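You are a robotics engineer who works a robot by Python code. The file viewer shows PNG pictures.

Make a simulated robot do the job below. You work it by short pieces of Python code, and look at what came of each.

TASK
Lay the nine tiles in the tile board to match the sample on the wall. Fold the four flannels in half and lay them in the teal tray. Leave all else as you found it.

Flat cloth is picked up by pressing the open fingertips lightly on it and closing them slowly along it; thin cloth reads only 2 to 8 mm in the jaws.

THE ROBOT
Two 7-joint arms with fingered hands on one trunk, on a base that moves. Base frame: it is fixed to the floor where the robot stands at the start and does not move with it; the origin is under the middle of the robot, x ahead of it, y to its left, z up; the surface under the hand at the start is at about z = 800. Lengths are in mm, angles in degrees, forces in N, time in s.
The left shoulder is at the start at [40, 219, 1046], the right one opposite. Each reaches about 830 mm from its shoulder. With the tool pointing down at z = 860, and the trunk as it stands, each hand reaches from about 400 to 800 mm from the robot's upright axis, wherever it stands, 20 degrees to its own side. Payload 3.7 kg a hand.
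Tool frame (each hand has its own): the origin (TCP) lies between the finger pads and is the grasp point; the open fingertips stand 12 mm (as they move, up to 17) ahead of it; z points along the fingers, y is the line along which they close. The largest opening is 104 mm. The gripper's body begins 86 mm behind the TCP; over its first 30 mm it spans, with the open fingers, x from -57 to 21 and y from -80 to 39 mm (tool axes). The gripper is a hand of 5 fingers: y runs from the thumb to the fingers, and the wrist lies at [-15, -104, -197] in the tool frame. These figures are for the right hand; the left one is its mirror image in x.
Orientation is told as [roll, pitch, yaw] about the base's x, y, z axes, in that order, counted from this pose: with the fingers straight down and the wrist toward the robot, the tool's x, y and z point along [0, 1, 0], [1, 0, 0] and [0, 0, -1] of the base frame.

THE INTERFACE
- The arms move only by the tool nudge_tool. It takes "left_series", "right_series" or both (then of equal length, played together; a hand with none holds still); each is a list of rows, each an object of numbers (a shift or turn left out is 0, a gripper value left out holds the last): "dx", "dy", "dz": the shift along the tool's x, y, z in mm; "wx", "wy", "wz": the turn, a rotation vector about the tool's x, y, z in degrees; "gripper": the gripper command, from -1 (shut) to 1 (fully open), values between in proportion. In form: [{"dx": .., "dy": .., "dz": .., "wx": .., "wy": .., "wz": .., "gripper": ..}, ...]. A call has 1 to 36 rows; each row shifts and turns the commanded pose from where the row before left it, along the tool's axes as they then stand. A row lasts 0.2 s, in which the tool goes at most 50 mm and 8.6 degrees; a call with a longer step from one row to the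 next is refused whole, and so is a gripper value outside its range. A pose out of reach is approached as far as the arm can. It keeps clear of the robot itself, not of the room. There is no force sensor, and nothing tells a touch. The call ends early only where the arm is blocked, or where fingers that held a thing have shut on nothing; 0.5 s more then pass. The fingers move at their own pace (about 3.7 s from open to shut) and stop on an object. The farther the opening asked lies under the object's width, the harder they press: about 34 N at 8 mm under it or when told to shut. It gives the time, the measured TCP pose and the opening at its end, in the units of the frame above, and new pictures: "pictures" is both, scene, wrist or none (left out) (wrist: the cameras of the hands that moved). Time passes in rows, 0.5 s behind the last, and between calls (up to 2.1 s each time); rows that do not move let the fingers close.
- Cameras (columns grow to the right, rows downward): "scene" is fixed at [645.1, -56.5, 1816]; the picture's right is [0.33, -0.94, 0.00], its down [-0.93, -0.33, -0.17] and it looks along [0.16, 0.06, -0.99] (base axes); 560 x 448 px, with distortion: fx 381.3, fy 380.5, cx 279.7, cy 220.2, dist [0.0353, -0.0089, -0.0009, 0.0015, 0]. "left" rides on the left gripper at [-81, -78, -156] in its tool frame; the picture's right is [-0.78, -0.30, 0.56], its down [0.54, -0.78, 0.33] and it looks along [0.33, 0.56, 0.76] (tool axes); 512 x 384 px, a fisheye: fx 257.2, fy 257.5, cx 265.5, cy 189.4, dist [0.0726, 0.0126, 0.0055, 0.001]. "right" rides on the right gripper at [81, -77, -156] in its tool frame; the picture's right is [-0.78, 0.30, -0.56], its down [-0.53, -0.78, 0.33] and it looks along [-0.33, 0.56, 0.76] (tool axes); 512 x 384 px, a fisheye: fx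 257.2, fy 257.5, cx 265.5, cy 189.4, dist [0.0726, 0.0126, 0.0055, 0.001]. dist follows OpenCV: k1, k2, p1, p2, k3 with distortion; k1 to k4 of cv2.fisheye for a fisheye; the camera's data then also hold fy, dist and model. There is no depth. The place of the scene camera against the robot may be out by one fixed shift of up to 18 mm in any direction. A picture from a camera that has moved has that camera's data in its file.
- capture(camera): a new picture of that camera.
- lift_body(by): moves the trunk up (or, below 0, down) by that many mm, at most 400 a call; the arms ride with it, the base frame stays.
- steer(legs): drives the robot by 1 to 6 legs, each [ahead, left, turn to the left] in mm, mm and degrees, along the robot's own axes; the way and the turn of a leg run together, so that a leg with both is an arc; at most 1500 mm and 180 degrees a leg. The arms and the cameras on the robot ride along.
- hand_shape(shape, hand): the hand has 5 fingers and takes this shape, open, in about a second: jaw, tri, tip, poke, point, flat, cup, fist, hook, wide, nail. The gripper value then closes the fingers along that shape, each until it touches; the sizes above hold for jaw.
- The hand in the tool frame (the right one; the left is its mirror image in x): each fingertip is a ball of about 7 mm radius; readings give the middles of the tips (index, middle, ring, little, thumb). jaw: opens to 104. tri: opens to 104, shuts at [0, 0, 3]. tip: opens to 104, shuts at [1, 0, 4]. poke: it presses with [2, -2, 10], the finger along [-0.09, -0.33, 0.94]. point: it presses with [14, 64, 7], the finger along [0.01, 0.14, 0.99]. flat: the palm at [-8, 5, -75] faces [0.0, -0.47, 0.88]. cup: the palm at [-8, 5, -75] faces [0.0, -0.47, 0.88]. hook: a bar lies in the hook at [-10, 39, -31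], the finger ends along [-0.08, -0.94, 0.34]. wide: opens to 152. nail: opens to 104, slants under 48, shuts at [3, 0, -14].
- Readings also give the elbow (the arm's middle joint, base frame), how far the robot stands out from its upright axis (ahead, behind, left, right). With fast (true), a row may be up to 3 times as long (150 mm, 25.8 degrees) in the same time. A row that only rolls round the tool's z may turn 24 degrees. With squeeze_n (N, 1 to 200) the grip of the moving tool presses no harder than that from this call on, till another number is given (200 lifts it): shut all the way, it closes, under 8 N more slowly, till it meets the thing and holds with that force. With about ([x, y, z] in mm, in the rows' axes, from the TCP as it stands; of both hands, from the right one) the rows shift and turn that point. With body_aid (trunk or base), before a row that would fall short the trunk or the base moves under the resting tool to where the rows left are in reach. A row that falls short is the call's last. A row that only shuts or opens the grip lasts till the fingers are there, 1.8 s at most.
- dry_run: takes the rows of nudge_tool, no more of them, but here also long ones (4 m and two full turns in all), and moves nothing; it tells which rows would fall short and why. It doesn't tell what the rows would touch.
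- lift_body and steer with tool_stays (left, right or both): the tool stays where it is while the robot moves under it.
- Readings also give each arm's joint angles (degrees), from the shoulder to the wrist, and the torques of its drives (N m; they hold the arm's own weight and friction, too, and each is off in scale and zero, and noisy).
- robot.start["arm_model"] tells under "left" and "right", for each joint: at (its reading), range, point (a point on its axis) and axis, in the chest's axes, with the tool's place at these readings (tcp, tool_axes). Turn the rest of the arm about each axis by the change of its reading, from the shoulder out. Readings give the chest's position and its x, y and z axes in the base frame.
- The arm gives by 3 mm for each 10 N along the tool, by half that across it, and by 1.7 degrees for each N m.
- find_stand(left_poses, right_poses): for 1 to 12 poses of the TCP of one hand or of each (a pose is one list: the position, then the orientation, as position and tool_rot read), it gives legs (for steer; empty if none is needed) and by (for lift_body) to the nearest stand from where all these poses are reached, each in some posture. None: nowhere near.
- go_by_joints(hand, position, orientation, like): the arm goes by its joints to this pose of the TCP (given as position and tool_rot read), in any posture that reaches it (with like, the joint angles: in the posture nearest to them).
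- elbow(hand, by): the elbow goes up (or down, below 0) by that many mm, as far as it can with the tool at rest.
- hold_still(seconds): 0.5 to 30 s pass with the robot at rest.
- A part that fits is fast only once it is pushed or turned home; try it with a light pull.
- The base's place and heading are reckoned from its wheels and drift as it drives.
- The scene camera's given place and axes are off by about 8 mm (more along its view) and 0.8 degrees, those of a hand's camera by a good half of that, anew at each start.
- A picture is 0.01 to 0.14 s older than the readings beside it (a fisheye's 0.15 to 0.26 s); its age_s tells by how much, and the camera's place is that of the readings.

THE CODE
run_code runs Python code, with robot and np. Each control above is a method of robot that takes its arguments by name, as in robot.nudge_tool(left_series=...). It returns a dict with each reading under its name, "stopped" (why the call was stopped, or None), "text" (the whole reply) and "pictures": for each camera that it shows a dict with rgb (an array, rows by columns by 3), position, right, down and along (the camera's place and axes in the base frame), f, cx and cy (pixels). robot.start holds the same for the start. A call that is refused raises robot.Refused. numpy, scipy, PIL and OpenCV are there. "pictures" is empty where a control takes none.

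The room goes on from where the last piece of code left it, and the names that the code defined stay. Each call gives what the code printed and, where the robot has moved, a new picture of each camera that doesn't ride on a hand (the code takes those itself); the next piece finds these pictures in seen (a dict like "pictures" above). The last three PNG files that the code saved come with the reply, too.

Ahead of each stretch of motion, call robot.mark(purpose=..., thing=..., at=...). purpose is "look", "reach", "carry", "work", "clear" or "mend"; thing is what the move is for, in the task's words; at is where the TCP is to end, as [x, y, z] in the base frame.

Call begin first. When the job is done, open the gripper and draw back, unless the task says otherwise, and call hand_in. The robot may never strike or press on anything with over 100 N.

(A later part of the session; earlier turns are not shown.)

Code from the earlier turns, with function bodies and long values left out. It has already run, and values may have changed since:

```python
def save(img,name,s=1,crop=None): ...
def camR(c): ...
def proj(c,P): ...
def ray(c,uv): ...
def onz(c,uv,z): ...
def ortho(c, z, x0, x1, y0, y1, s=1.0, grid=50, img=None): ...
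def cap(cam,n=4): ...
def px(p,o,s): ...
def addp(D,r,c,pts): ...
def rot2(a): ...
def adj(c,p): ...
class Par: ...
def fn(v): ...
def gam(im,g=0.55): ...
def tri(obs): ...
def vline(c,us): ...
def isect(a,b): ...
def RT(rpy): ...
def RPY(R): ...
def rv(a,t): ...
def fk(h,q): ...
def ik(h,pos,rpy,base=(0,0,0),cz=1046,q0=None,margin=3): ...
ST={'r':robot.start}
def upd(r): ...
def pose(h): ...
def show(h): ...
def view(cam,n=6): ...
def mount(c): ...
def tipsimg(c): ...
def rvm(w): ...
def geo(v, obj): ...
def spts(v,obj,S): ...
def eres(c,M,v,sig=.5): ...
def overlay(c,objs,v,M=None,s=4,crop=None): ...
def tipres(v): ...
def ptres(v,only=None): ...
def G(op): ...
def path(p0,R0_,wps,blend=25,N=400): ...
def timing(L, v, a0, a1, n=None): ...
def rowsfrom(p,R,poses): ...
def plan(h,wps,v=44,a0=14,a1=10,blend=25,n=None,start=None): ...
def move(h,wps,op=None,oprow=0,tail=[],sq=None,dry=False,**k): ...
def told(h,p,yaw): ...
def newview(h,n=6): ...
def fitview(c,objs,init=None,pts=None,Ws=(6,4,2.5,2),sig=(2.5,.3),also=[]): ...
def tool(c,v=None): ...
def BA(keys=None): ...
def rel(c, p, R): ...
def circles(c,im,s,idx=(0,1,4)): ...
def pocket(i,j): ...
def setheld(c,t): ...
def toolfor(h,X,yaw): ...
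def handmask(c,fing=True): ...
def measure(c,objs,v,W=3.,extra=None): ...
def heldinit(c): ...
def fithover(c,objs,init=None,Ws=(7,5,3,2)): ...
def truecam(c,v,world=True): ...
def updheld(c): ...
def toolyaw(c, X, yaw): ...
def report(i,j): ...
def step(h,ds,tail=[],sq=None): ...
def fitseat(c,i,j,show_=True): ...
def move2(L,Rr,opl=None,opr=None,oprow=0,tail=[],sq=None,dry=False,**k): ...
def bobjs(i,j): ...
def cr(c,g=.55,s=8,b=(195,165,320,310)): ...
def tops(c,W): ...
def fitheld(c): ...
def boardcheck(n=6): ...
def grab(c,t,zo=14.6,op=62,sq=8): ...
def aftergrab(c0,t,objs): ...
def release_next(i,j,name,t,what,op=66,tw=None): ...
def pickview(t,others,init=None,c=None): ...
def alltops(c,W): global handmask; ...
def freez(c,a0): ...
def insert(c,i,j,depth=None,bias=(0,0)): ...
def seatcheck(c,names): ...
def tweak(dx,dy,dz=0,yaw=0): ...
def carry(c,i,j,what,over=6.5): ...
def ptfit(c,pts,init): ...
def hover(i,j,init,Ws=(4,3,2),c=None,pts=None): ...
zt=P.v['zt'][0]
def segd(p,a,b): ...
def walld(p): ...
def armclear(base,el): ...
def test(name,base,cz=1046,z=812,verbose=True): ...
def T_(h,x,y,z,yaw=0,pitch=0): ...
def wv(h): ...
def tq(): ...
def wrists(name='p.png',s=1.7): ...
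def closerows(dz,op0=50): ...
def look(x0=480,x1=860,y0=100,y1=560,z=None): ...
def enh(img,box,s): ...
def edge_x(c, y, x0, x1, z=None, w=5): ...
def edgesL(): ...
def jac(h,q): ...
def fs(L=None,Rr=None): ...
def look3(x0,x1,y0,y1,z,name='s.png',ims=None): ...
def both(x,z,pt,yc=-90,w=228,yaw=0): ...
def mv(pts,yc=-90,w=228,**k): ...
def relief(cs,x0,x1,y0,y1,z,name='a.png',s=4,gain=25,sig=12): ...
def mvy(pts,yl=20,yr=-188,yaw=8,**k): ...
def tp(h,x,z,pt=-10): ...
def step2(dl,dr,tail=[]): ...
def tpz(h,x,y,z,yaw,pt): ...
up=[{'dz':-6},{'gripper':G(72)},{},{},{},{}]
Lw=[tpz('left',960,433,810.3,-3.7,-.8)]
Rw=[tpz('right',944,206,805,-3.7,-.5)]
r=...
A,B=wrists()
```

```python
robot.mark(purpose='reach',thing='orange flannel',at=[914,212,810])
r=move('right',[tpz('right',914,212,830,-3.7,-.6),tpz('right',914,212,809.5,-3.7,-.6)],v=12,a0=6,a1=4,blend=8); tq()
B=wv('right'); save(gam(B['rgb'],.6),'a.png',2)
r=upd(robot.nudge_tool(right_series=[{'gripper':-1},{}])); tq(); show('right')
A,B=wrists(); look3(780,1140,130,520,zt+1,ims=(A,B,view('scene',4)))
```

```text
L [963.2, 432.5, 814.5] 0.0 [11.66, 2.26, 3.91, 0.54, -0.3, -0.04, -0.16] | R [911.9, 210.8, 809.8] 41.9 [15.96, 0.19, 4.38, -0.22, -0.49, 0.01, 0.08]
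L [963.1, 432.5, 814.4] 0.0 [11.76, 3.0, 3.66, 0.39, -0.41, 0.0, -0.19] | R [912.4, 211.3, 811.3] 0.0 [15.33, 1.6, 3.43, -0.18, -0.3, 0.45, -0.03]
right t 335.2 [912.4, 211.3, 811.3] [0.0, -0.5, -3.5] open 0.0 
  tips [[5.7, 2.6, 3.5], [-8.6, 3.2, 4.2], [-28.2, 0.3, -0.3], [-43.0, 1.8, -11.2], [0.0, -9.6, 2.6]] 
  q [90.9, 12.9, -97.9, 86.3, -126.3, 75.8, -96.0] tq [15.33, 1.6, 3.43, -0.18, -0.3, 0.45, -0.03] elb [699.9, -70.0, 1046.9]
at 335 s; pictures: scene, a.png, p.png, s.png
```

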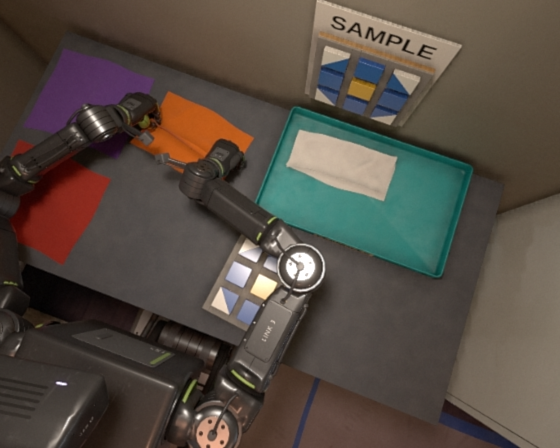

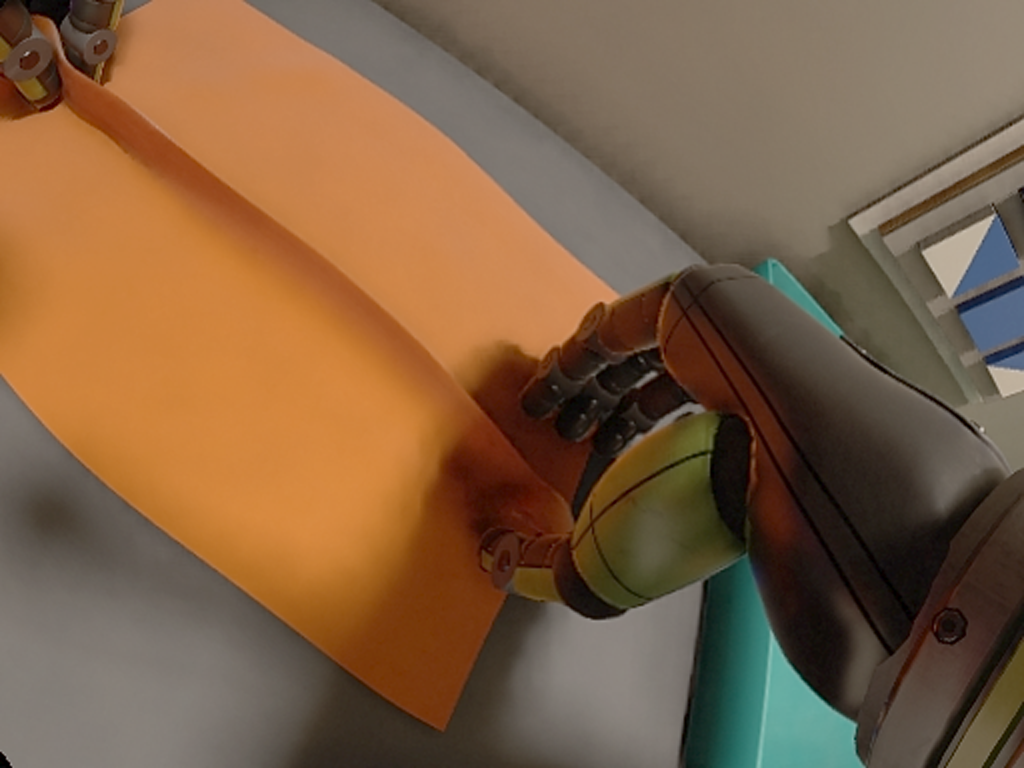

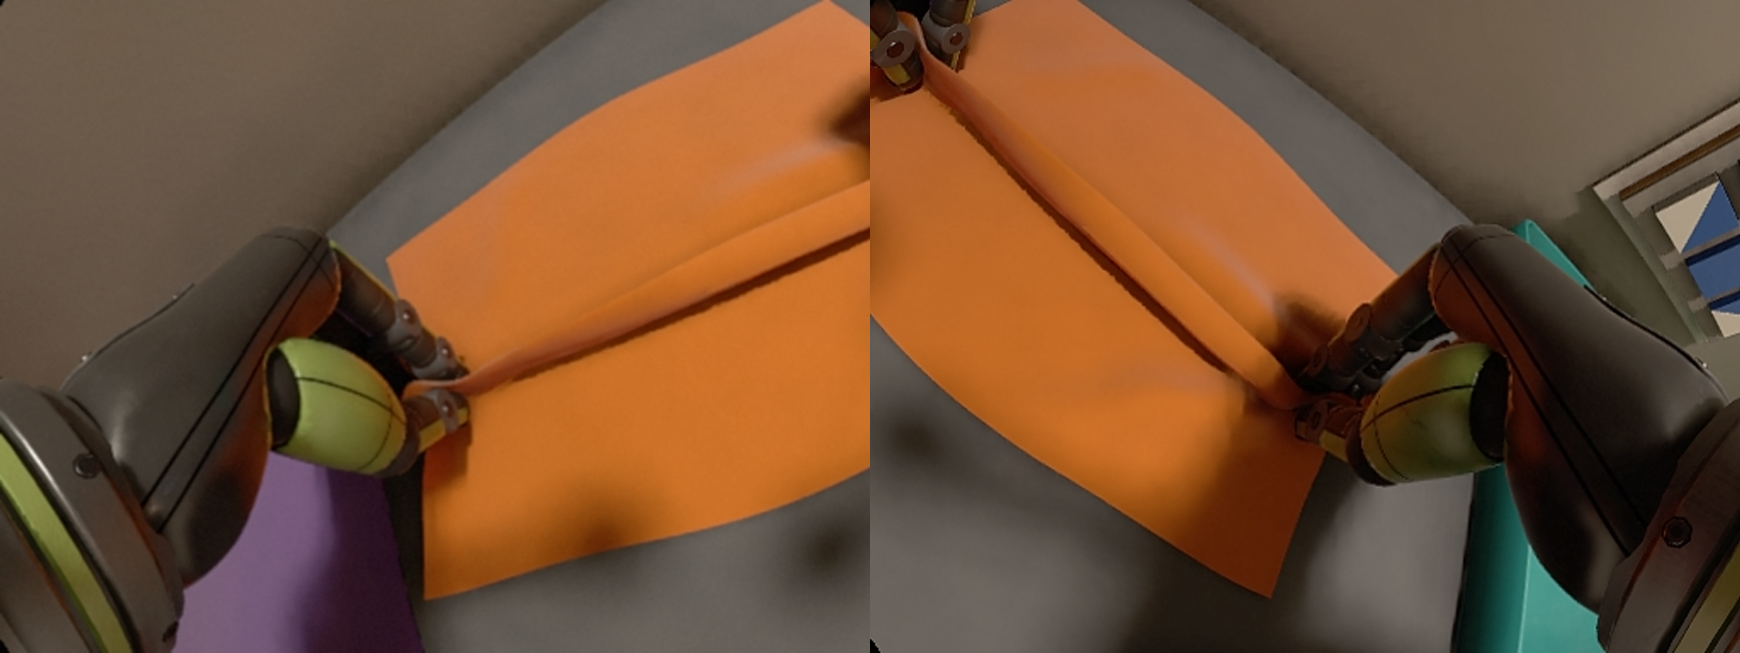

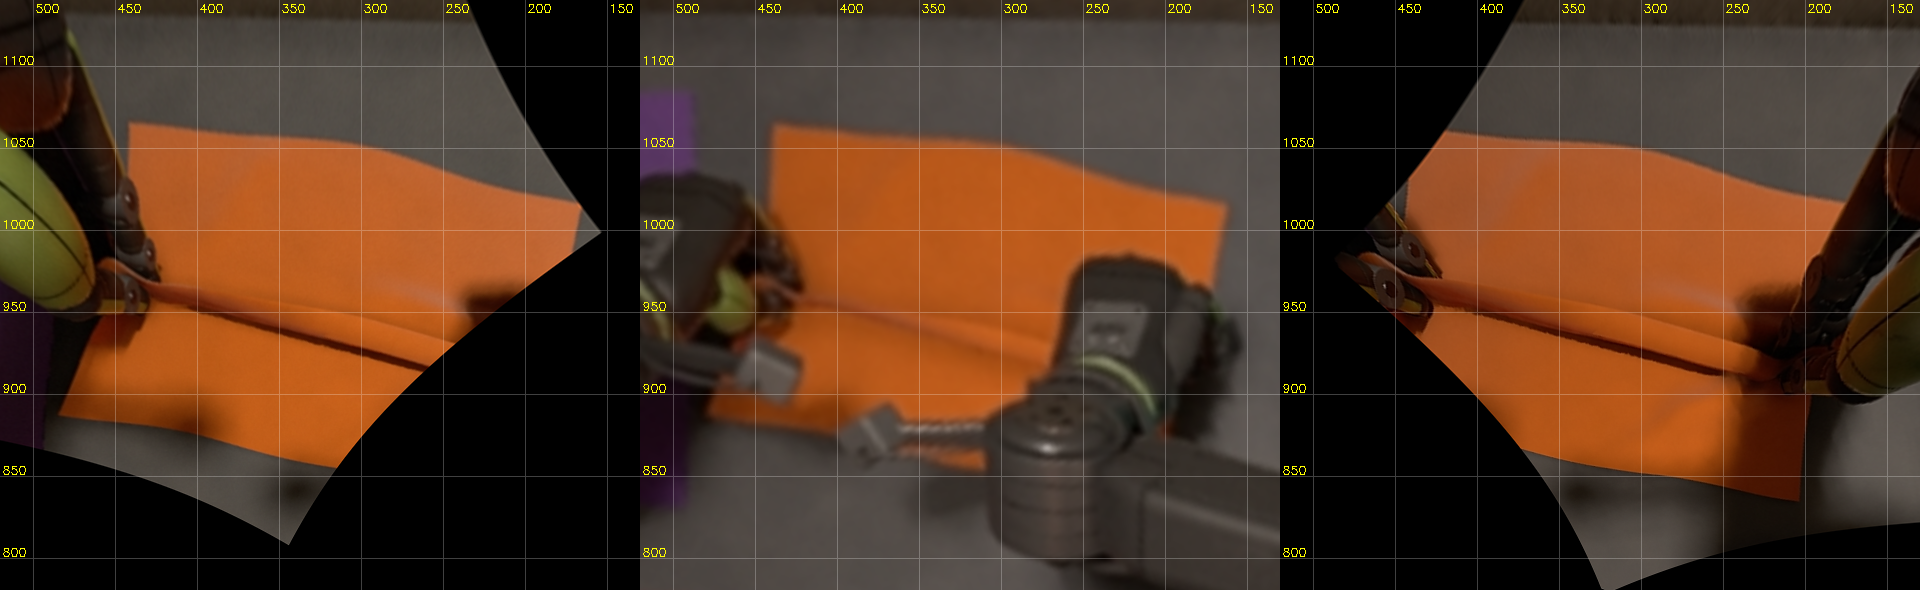

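```python
robot.mark(purpose='work',thing='orange flannel (fold in half)',at=[800,110,985])
b=ST['r']['robot x, y, heading']
yc=b[1]-90
Lw=[tpz('left',955,432,850,-3.7,-1),tpz('left',915,410,975,-2,-4),T_('left',792,yc+113.5,985,0,-5)]
Rw=[tpz('right',916,209,846,-3.7,-1),tpz('right',898,184,972,-2,-4),T_('right',792,yc-113.5,985,0,-5)]
ql,qr=ST['r']['left_joint angles'],ST['r']['right_joint angles']
for base in ((345,-110,0),(320,-110,0)):
  for x,z,pt in ((792,985,-5),(786,925,-3),(860,900,-3),(945,826,-6)):
    a=ik('left',[x,-86,z],[0,pt,0],base,1046,ql,4); bb=ik('right',[x,-314,z],[0,pt,0],base,1046,qr,4); ql,qr=a[1],bb[1]
    print('  ',x,z,pt,round(a[0],1),a[1].round(),a[2].round(),'|',round(bb[0],1),bb[1].round(),bb[2].round())
move2(Lw,Rw,dry=True,v=30,a0=6,a1=7,blend=40)
```

```text
792 985 -5 0.0 [  92.   20.  -66.  116.   57. -111.   82.] [ 687.  201. 1063.] | 0.0 [ 111.   59.  -87.  127. -107.   84. -112.] [ 549. -592. 1113.]
   786 925 -3 0.1 [  85.   22.  -71.  119.   53. -108.   84.] [ 684.  208. 1028.] | 0.1 [ 105.   61.  -92.  131. -115.   80. -108.] [ 548. -596. 1091.]
   860 900 -3 0.0 [ 83.  21. -74. 105.  48. -97.  75.] [ 684.  207. 1017.] | 0.0 [ 100.   54.  -94.  115. -119.   73. -114.] [ 581. -575. 1082.]
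   945 826 -6 0.0 [ 77.  18. -79.  87.  38. -79.  69.] [684. 190. 984.] | 0.0 [  91.   46.  -98.   97. -129.   59. -116.] [ 618. -543. 1048.]
   792 985 -5 0.2 [  91.   20.  -67.  111.   56. -108.   78.] [ 662.  201. 1062.] | 0.2 [ 111.   57.  -88.  122. -108.   82. -114.] [ 534. -585. 1114.]
   786 925 -3 0.1 [  85.   22.  -71.  114.   51. -105.   80.] [ 659.  208. 1027.] | 0.1 [ 105.   59.  -92.  125. -115.   78. -111.] [ 534. -590. 1092.]
   860 900 -3 0.0 [ 83.  20. -74.  99.  47. -94.  71.] [ 660.  201. 1017.] | 0.0 [ 100.   52.  -95.  109. -118.   71. -117.] [ 567. -565. 1083.]
   945 826 -6 0.1 [ 78.  16. -78.  80.  38. -76.  65.] [662. 178. 985.] | 0.0 [  91.   43.  -98.   90. -126.   57. -119.] [ 604. -529. 1048.]
17 every row is in reach
left fingertips at the last pose, as now bent (base frame): [[802.0, 222.0, 978.0], [798.0, 241.0, 981.0], [795.0, 256.0, 982.0], [796.0, 271.0, 995.0], [790.0, 227.0, 980.0]]
right fingertips at the last pose, as now bent (base frame): [[794.0, 4.0, 978.0], [794.0, -11.0, 978.0], [790.0, -30.0, 981.0], [790.0, -45.0, 993.0], [782.0, -2.0, 978.0]]
at 335 s; pictures: scene
```

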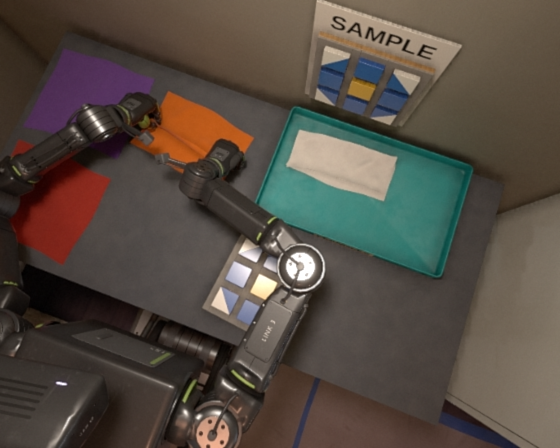

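```python
Lw=[tpz('left',955,432,850,-3.7,-1),tpz('left',915,410,975,-2,-4),T_('left',800,yc+113.5,985,0,-5)]
Rw=[tpz('right',916,209,846,-3.7,-1),tpz('right',898,184,972,-2,-4),T_('right',800,yc-113.5,985,0,-5)]
r=move2(Lw,Rw,v=30,a0=6,a1=7,blend=40); tq()
A,B=wrists('a.png')
if not r['stopped']:
    robot.mark(purpose='carry',thing='orange flannel',at=[786,-165,985])
    r=upd(robot.steer(legs=[[-12,-277,0]])); tq(); print(r['robot x, y, heading'],r['right_elbow'])
A,B=wrists(); S=view('scene',4); look3(700,1150,-440,140,838,ims=(A,B,S))
```

```text
L [804.4, 227.8, 983.4] 0.0 [12.62, 0.95, 4.97, -2.13, -0.72, -0.22, -0.16] | R [798.1, -1.7, 981.8] 0.0 [11.18, -1.21, 3.86, -2.31, -0.85, 0.05, 0.06]
L [790.4, -51.8, 983.0] 0.0 [13.54, 0.86, 5.28, -1.58, -0.74, -0.29, -0.06] | R [782.8, -280.8, 981.5] 0.0 [11.45, -1.09, 4.26, -1.78, -0.76, 0.09, 0.09]
[337.1, -73.5, -0.6] [542.1, -554.0, 1105.8]
at 343 s; pictures: scene, a.png, p.png, s.png
```

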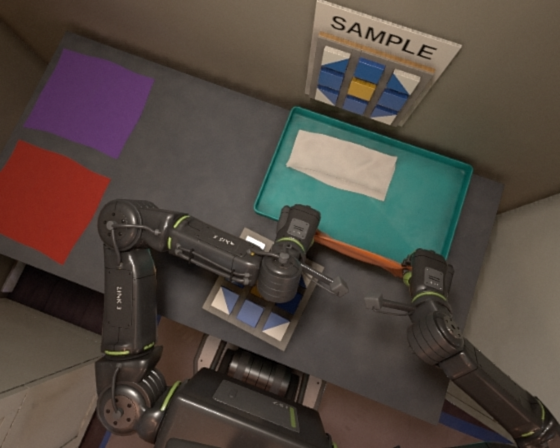

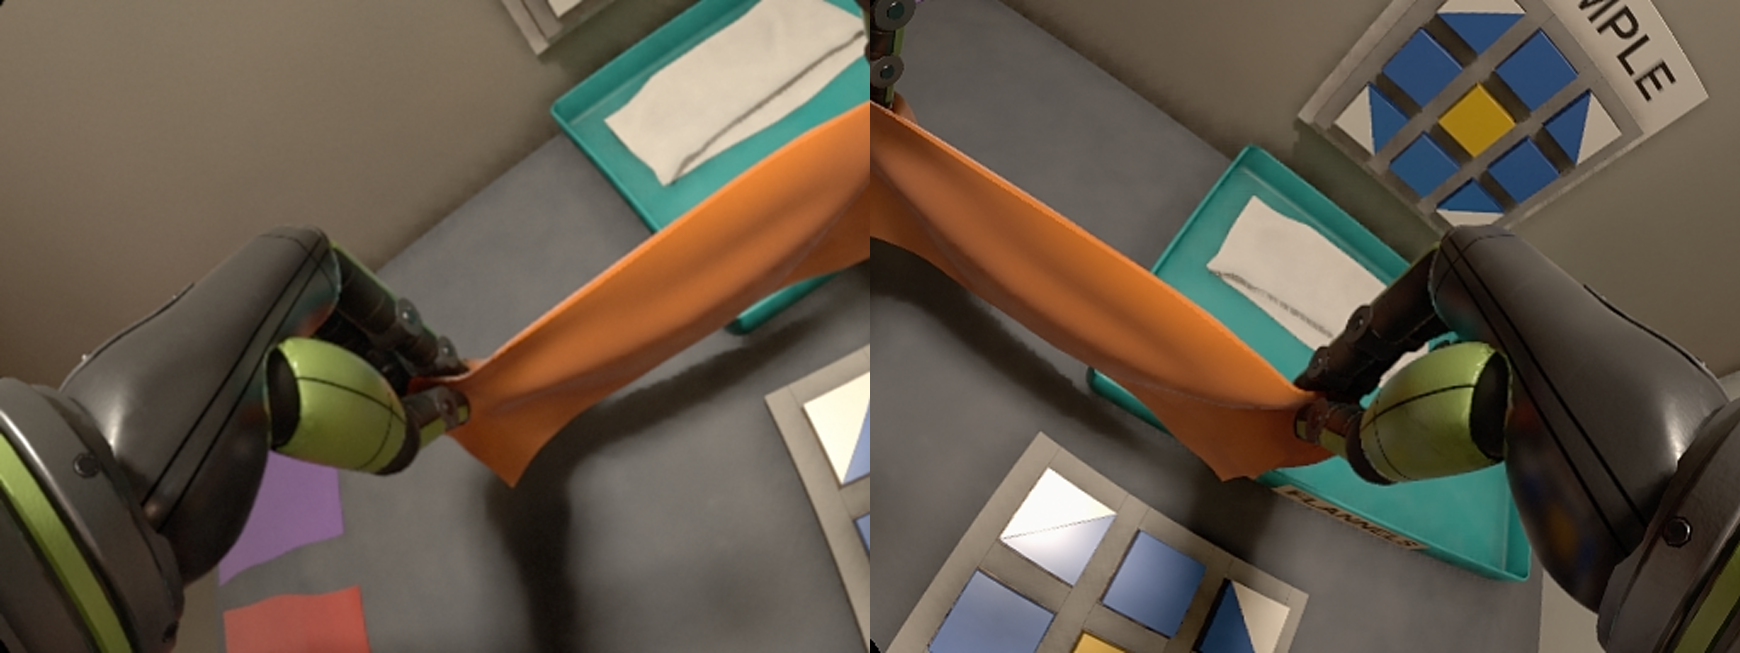

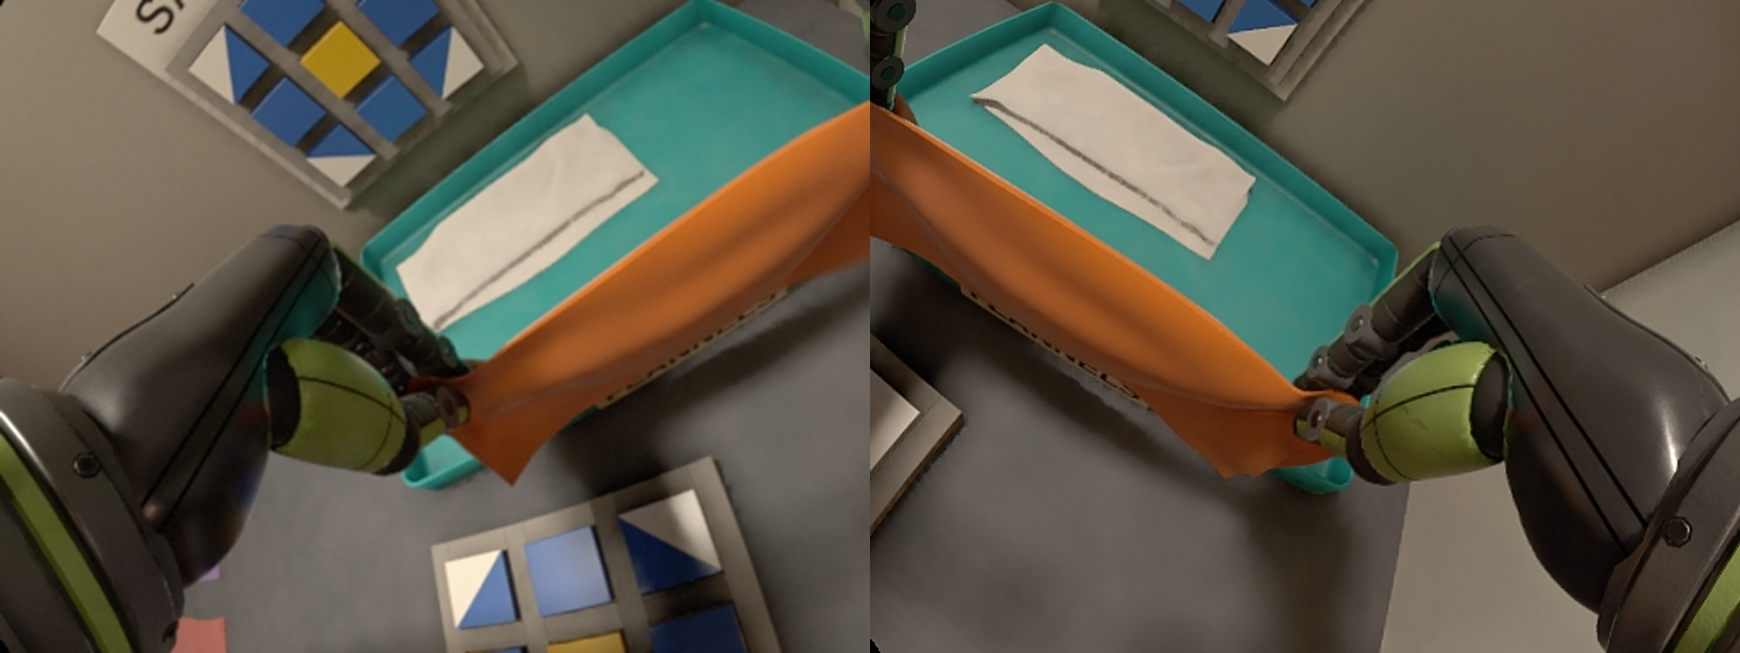

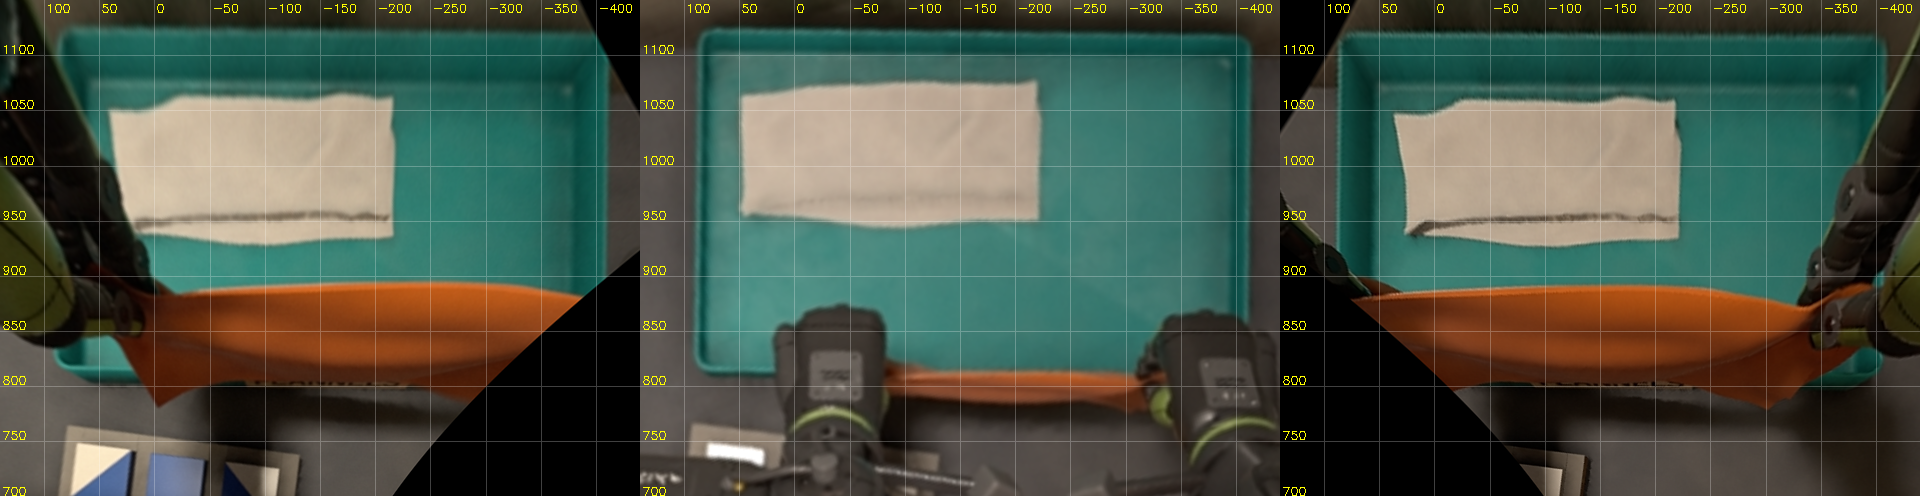

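```python
def rimdrape(yc,xe=942,dz=0,w=227):
    return mv([(783,950,-4),(784,917,-3),(850,908,-2),(886,876,-2),(908,848+dz,-2),(xe,826+dz,-3)],yc=yc,w=w,v=20,a0=7,a1=5,blend=20)
robot.mark(purpose='carry',thing='orange flannel',at=[942,-166,826])
r=rimdrape(-166); tq()
A,B=wrists(); look3(790,1110,-380,100,804,ims=(A,B,view('scene',4)))
```

```text
L [945.8, -51.2, 827.9] 0.0 [15.19, 0.26, 4.99, -0.32, -0.78, 0.02, -0.07] | R [941.3, -280.6, 825.0] 0.0 [15.84, 1.92, 5.06, 0.23, -0.73, -0.04, 0.08]
at 347 s; pictures: scene, p.png, s.png
```

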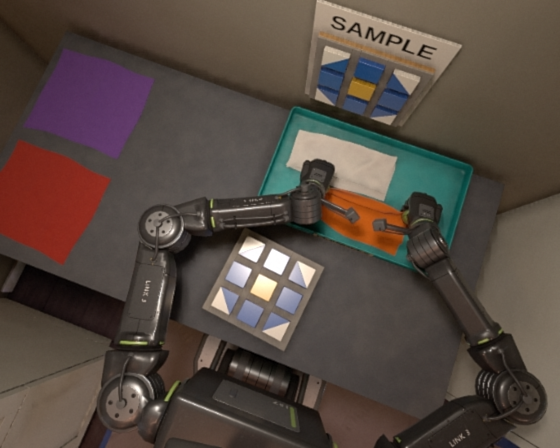

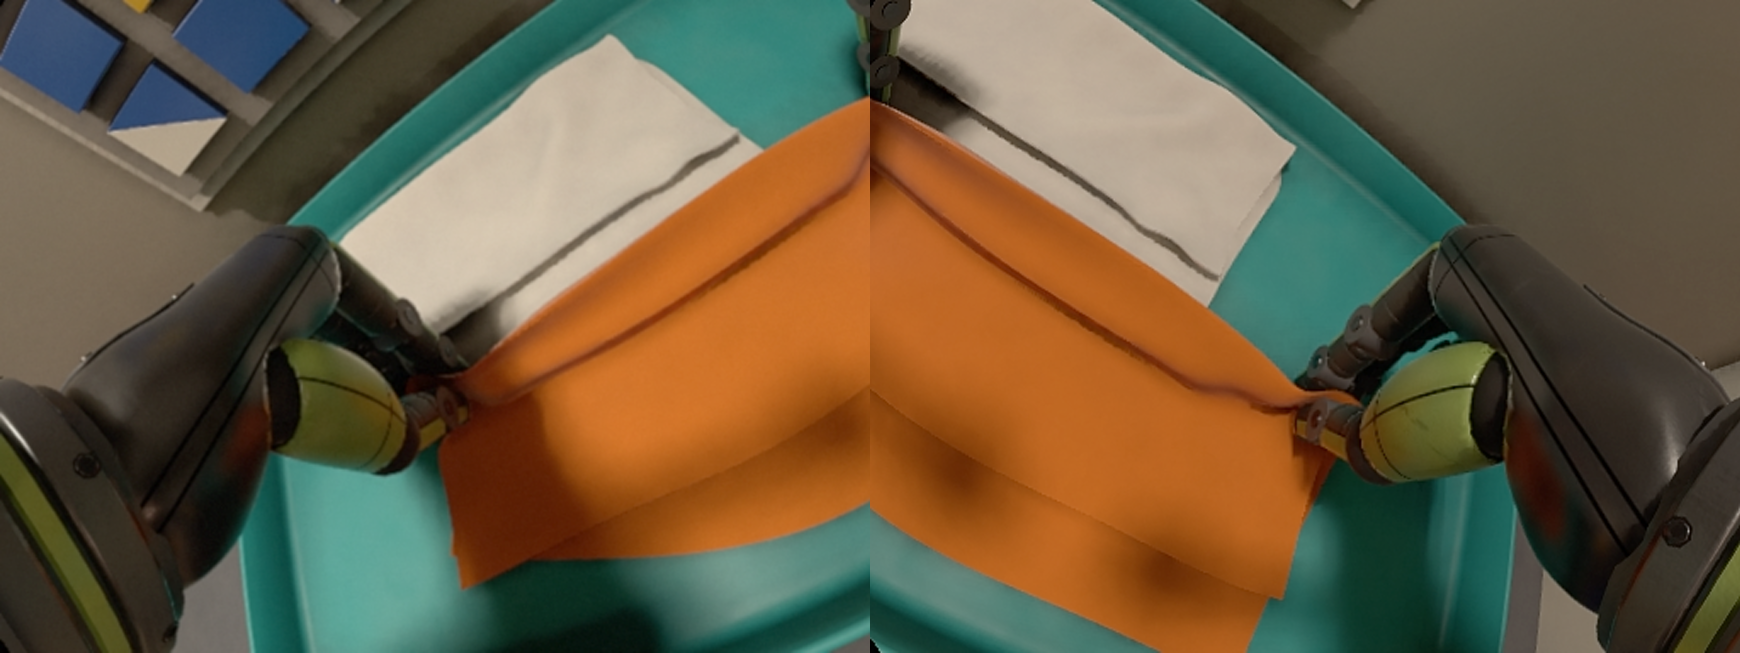

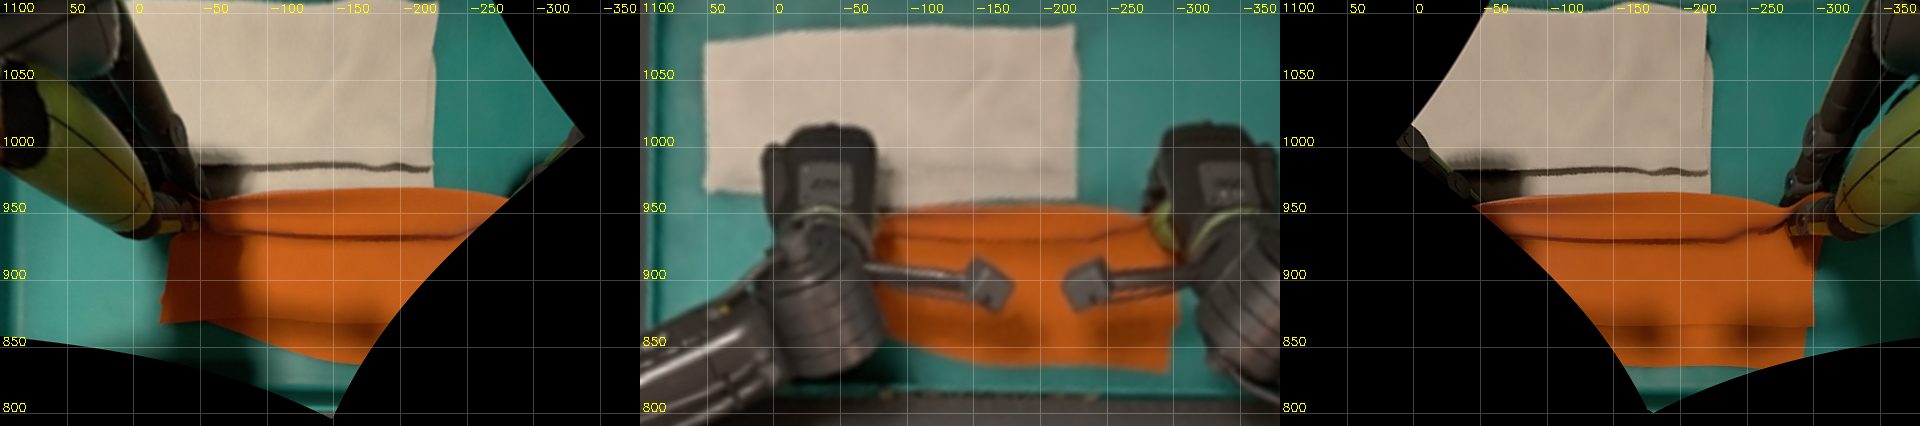

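```python
robot.mark(purpose='mend',thing='orange flannel',at=[762,-166,975])
r=mv([(915,890,-3),(880,975,-3),(762,978,-3)],yc=-166,w=227,v=28,a0=7,a1=5,blend=40); tq(); print(r['right_elbow'])
upd(robot.hold_still(seconds=.5))
A,B=wrists(); S=view('scene',6); look3(700,950,-380,100,860,ims=(A,B,S))
```

```text
L [765.6, -53.0, 977.7] 0.0 [12.83, 0.3, 4.95, -2.72, -0.63, -0.12, -0.04] | R [760.9, -280.4, 975.7] 0.0 [11.55, -1.89, 4.36, -2.17, -0.6, 0.02, 0.02]
[536.1, -557.9, 1105.0]
at 351 s; pictures: scene, p.png, s.png
```

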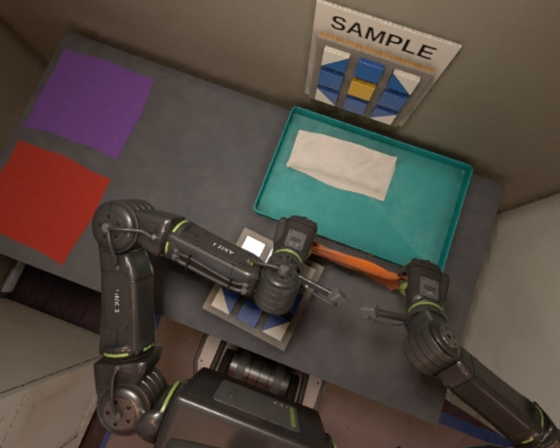

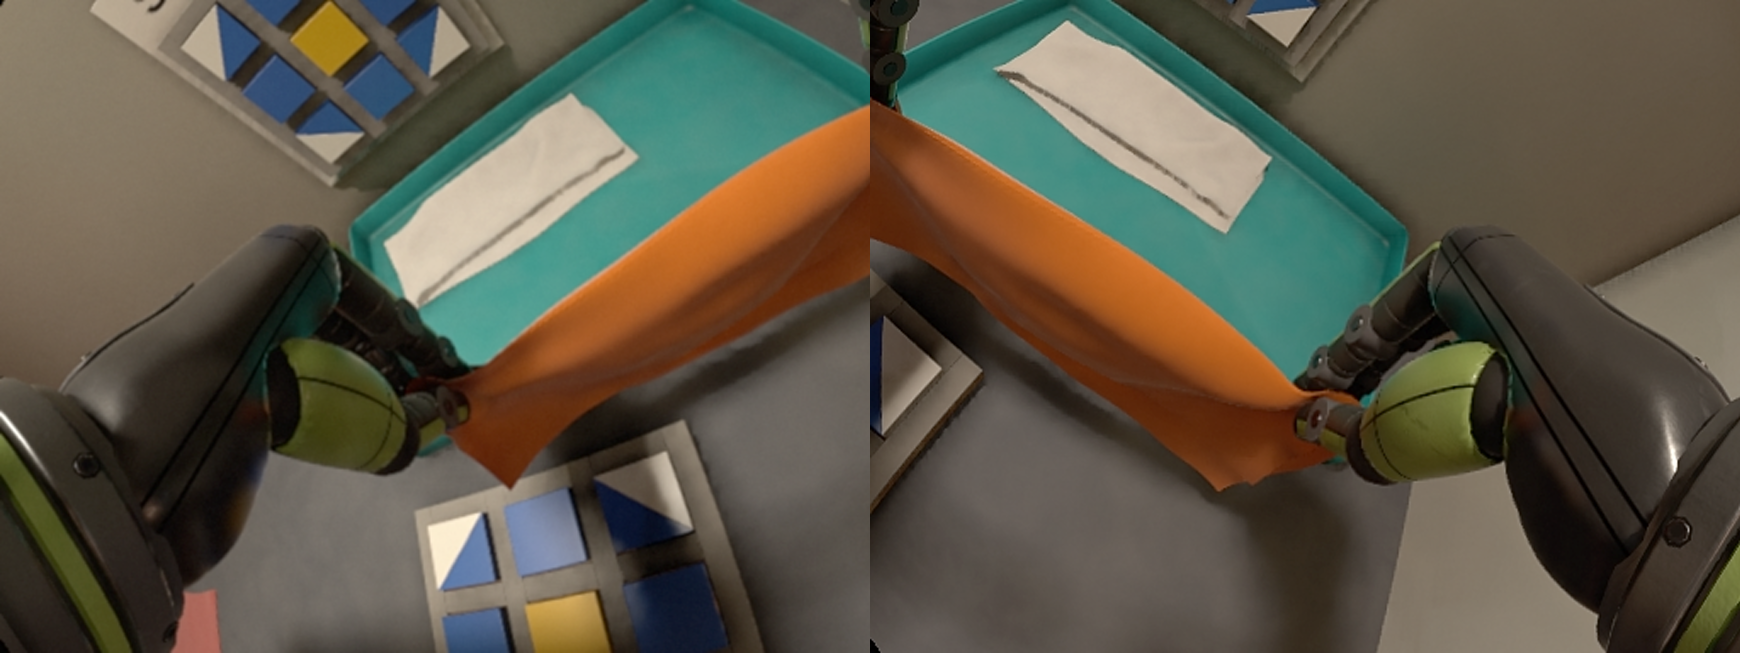

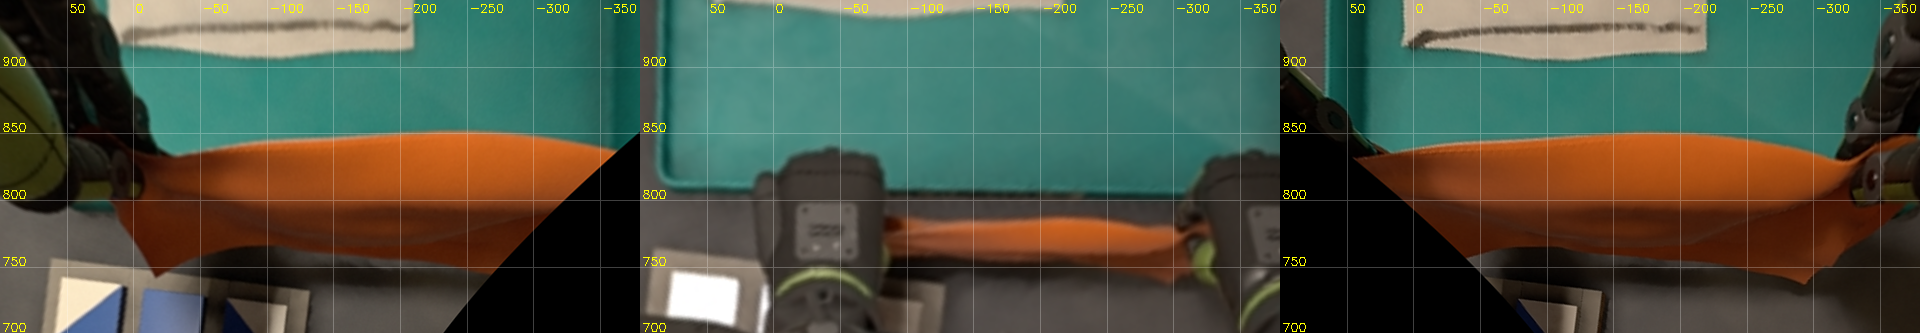

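```python
def rimdrape(yc,xe=942,dz=0,w=227):
    return mv([(764,921,-3),(815,917,-3),(858,900,-2),(888,872,-2),(908,848+dz,-2),(xe,826+dz,-3)],yc=yc,w=w,v=18,a0=7,a1=5,blend=15)
robot.mark(purpose='carry',thing='orange flannel',at=[942,-166,826])
r=rimdrape(-166); tq()
A,B=wrists(); look3(790,1110,-380,100,804,ims=(A,B,view('scene',4)))
```

```text
L [946.5, -52.4, 829.0] 0.0 [15.43, -0.09, 5.34, -0.83, -0.69, 0.15, -0.12] | R [939.8, -279.4, 825.1] 0.0 [15.6, 1.53, 5.36, 0.32, -0.63, -0.16, 0.1]
at 355 s; pictures: scene, p.png, s.png
```

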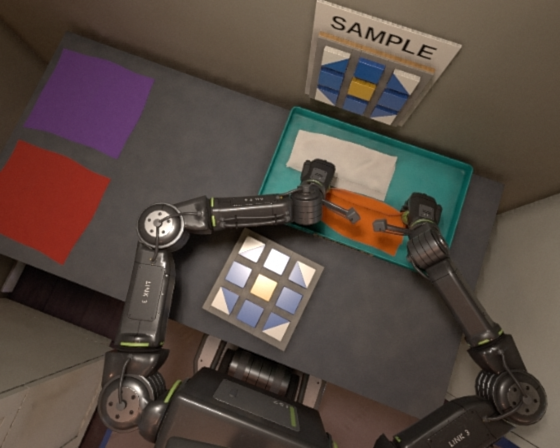

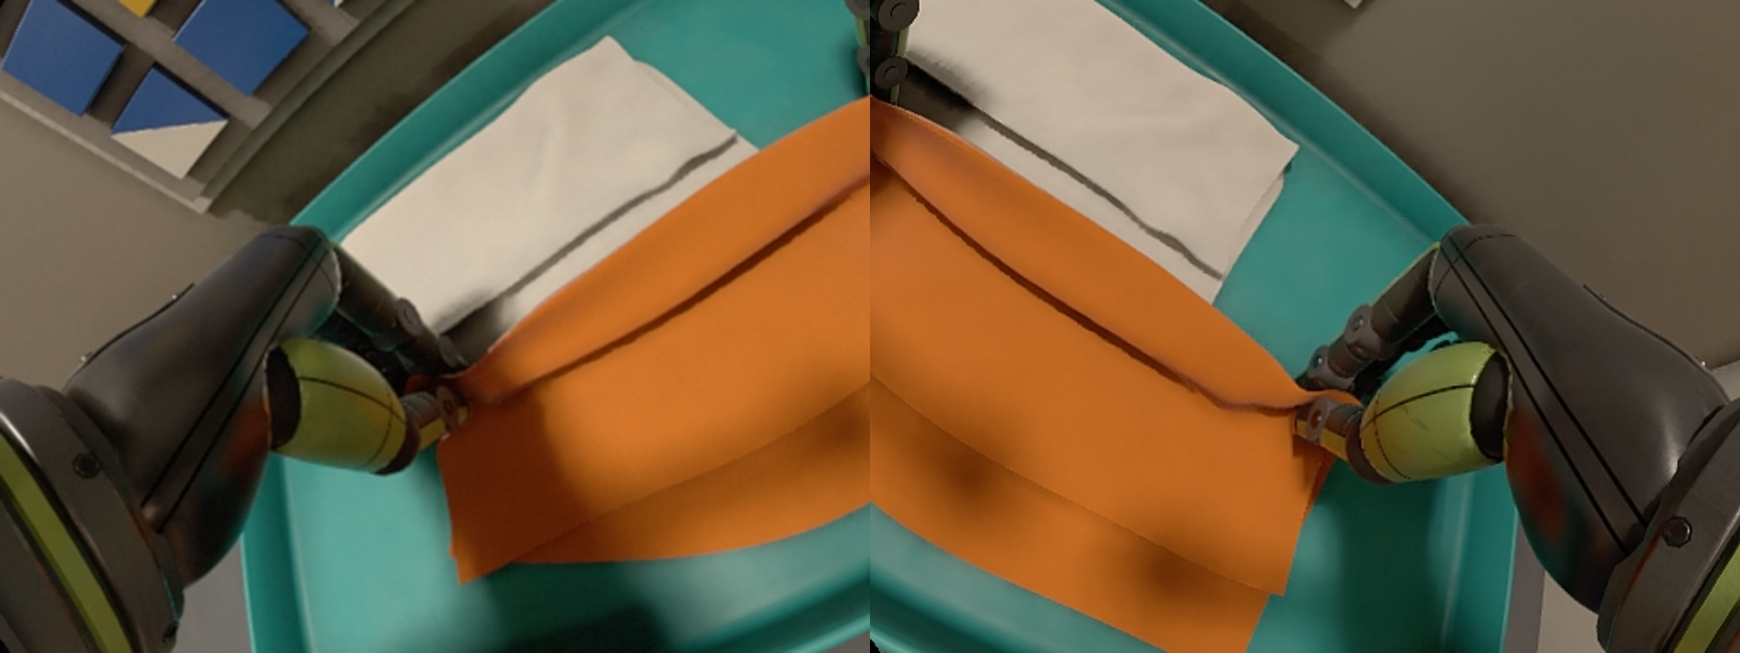

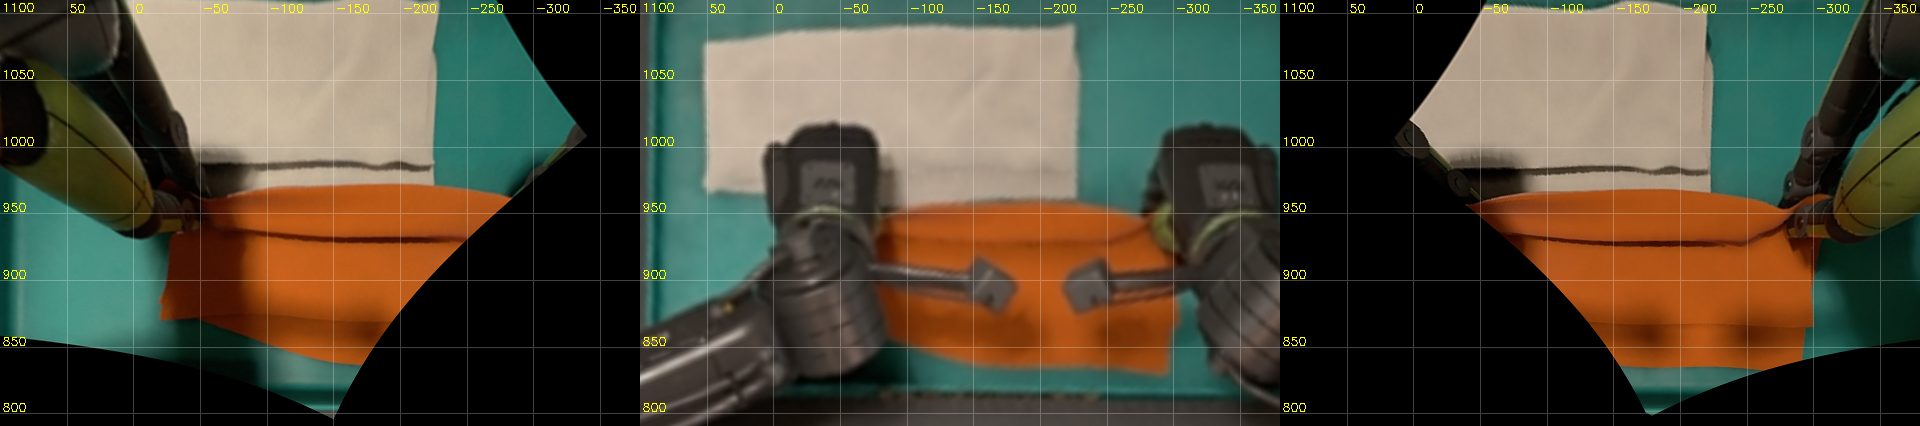

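```python
A=view('left',16);B=view('right',16);S=view('scene',10)
def boost(a,g=.55):
    a=a.astype(np.float32); a=a/np.percentile(a,99.5)*255; return gam(np.clip(a,0,255).astype(np.uint8),g)
save(boost(enh(A['rgb'],(215,180,395,360),6)),'a.png')
save(np.concatenate([boost(enh(B['rgb'],(0,0,100,140),7)),boost(enh(S['rgb'],(285,150,355,248),10))],1),'b.png')
r=ST['r']; print(r['left_fingertips'],r['right_fingertips'])
```

```text
[[-7.2, 6.4, 5.6], [13.0, 0.5, 1.3], [27.6, -0.5, 0.6], [42.9, 1.9, -11.8], [-1.8, -6.3, 2.8]] [[5.7, 2.6, 3.5], [-8.6, 3.2, 4.2], [-28.2, 0.3, -0.3], [-43.0, 1.8, -11.2], [0.0, -9.6, 2.6]]
at 355 s; pictures: a.png, b.png
```

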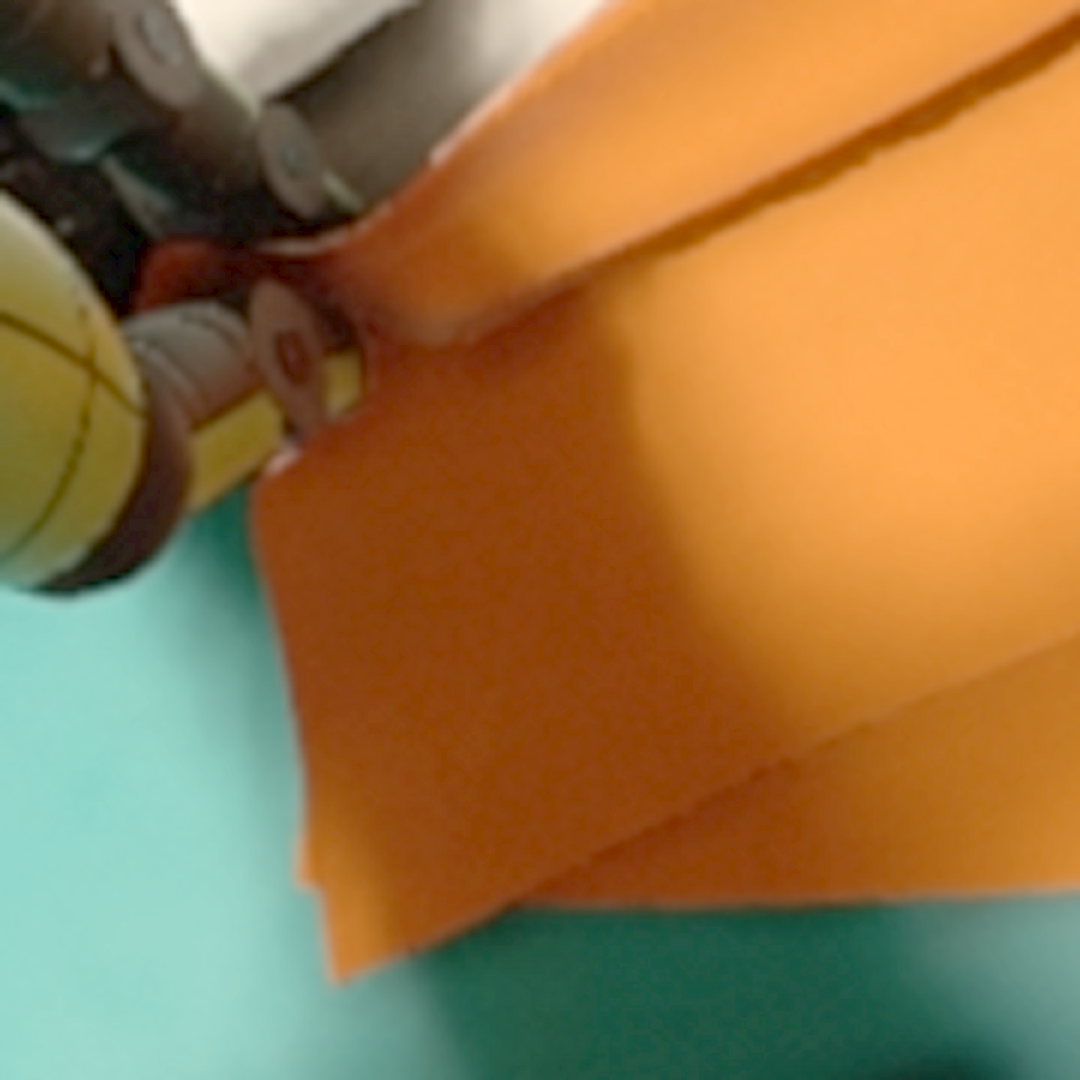

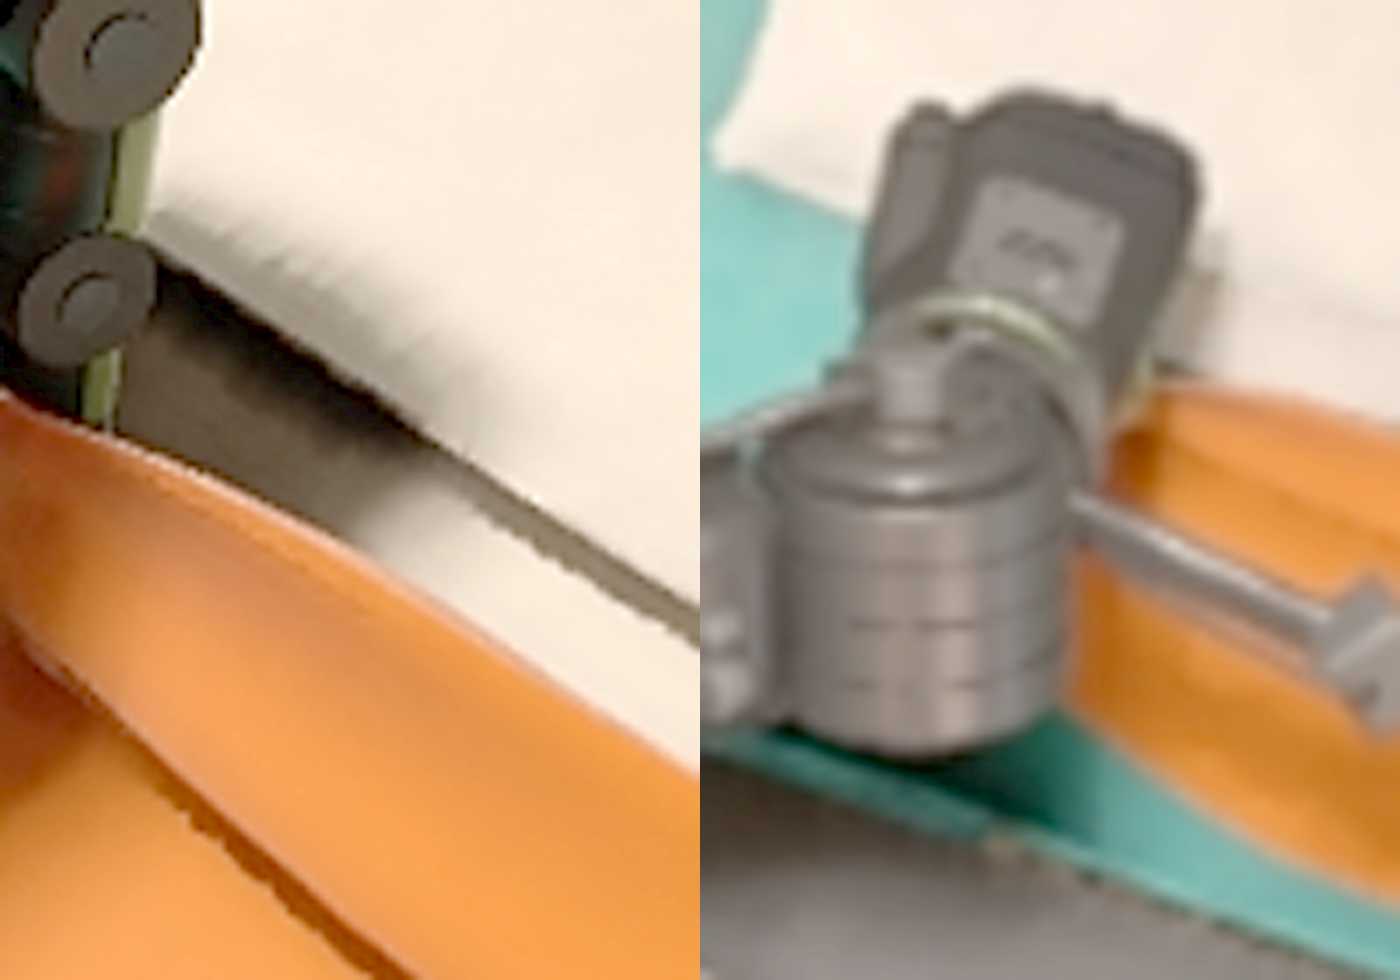

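```python
def rel(yc,xe,dz=0,w=227):
    f=lambda x,z,pt:(tpz('left',x,yc+w/2,z+2.3+dz,0,pt),tpz('right',x,yc-w/2,z-2.3+dz,0,pt))
    a=f(xe+2,824.5,-6)
    r=move2([a[0]],[a[1]],opl=24,opr=24,oprow=0,tail=[{},{},{},{}],v=5,a0=3,a1=3); tq()
    wrists('a.png')
    W=[f(xe+18,825,-13),f(xe+38,826,-15),f(xe+38,862,-12),f(xe-40,925,-3)]
    r=move2([w_[0] for w_ in W],[w_[1] for w_ in W],opl=72,opr=72,oprow=7,v=20,a0=5,a1=7,blend=10); tq(); return r
robot.mark(purpose='clear',thing='orange flannel',at=[902,-166,925])
r=rel(-166,942)
A,B=wrists(); look3(790,1110,-380,100,804,ims=(A,B,view('scene',4)))
```

```text
L [948.2, -51.2, 825.8] 25.5 [15.95, -0.23, 5.81, -0.75, -0.69, 0.18, 0.02] | R [943.3, -281.5, 821.8] 26.0 [15.8, 0.86, 5.45, 0.39, -0.52, -0.21, 0.07]
L [906.5, -52.0, 927.7] 71.5 [14.87, -0.36, 5.52, -1.54, -0.6, 0.27, -0.05] | R [900.9, -280.9, 922.8] 70.6 [15.24, -0.69, 5.17, -0.85, -0.46, -0.18, 0.02]
at 360 s; pictures: scene, a.png, p.png, s.png
```

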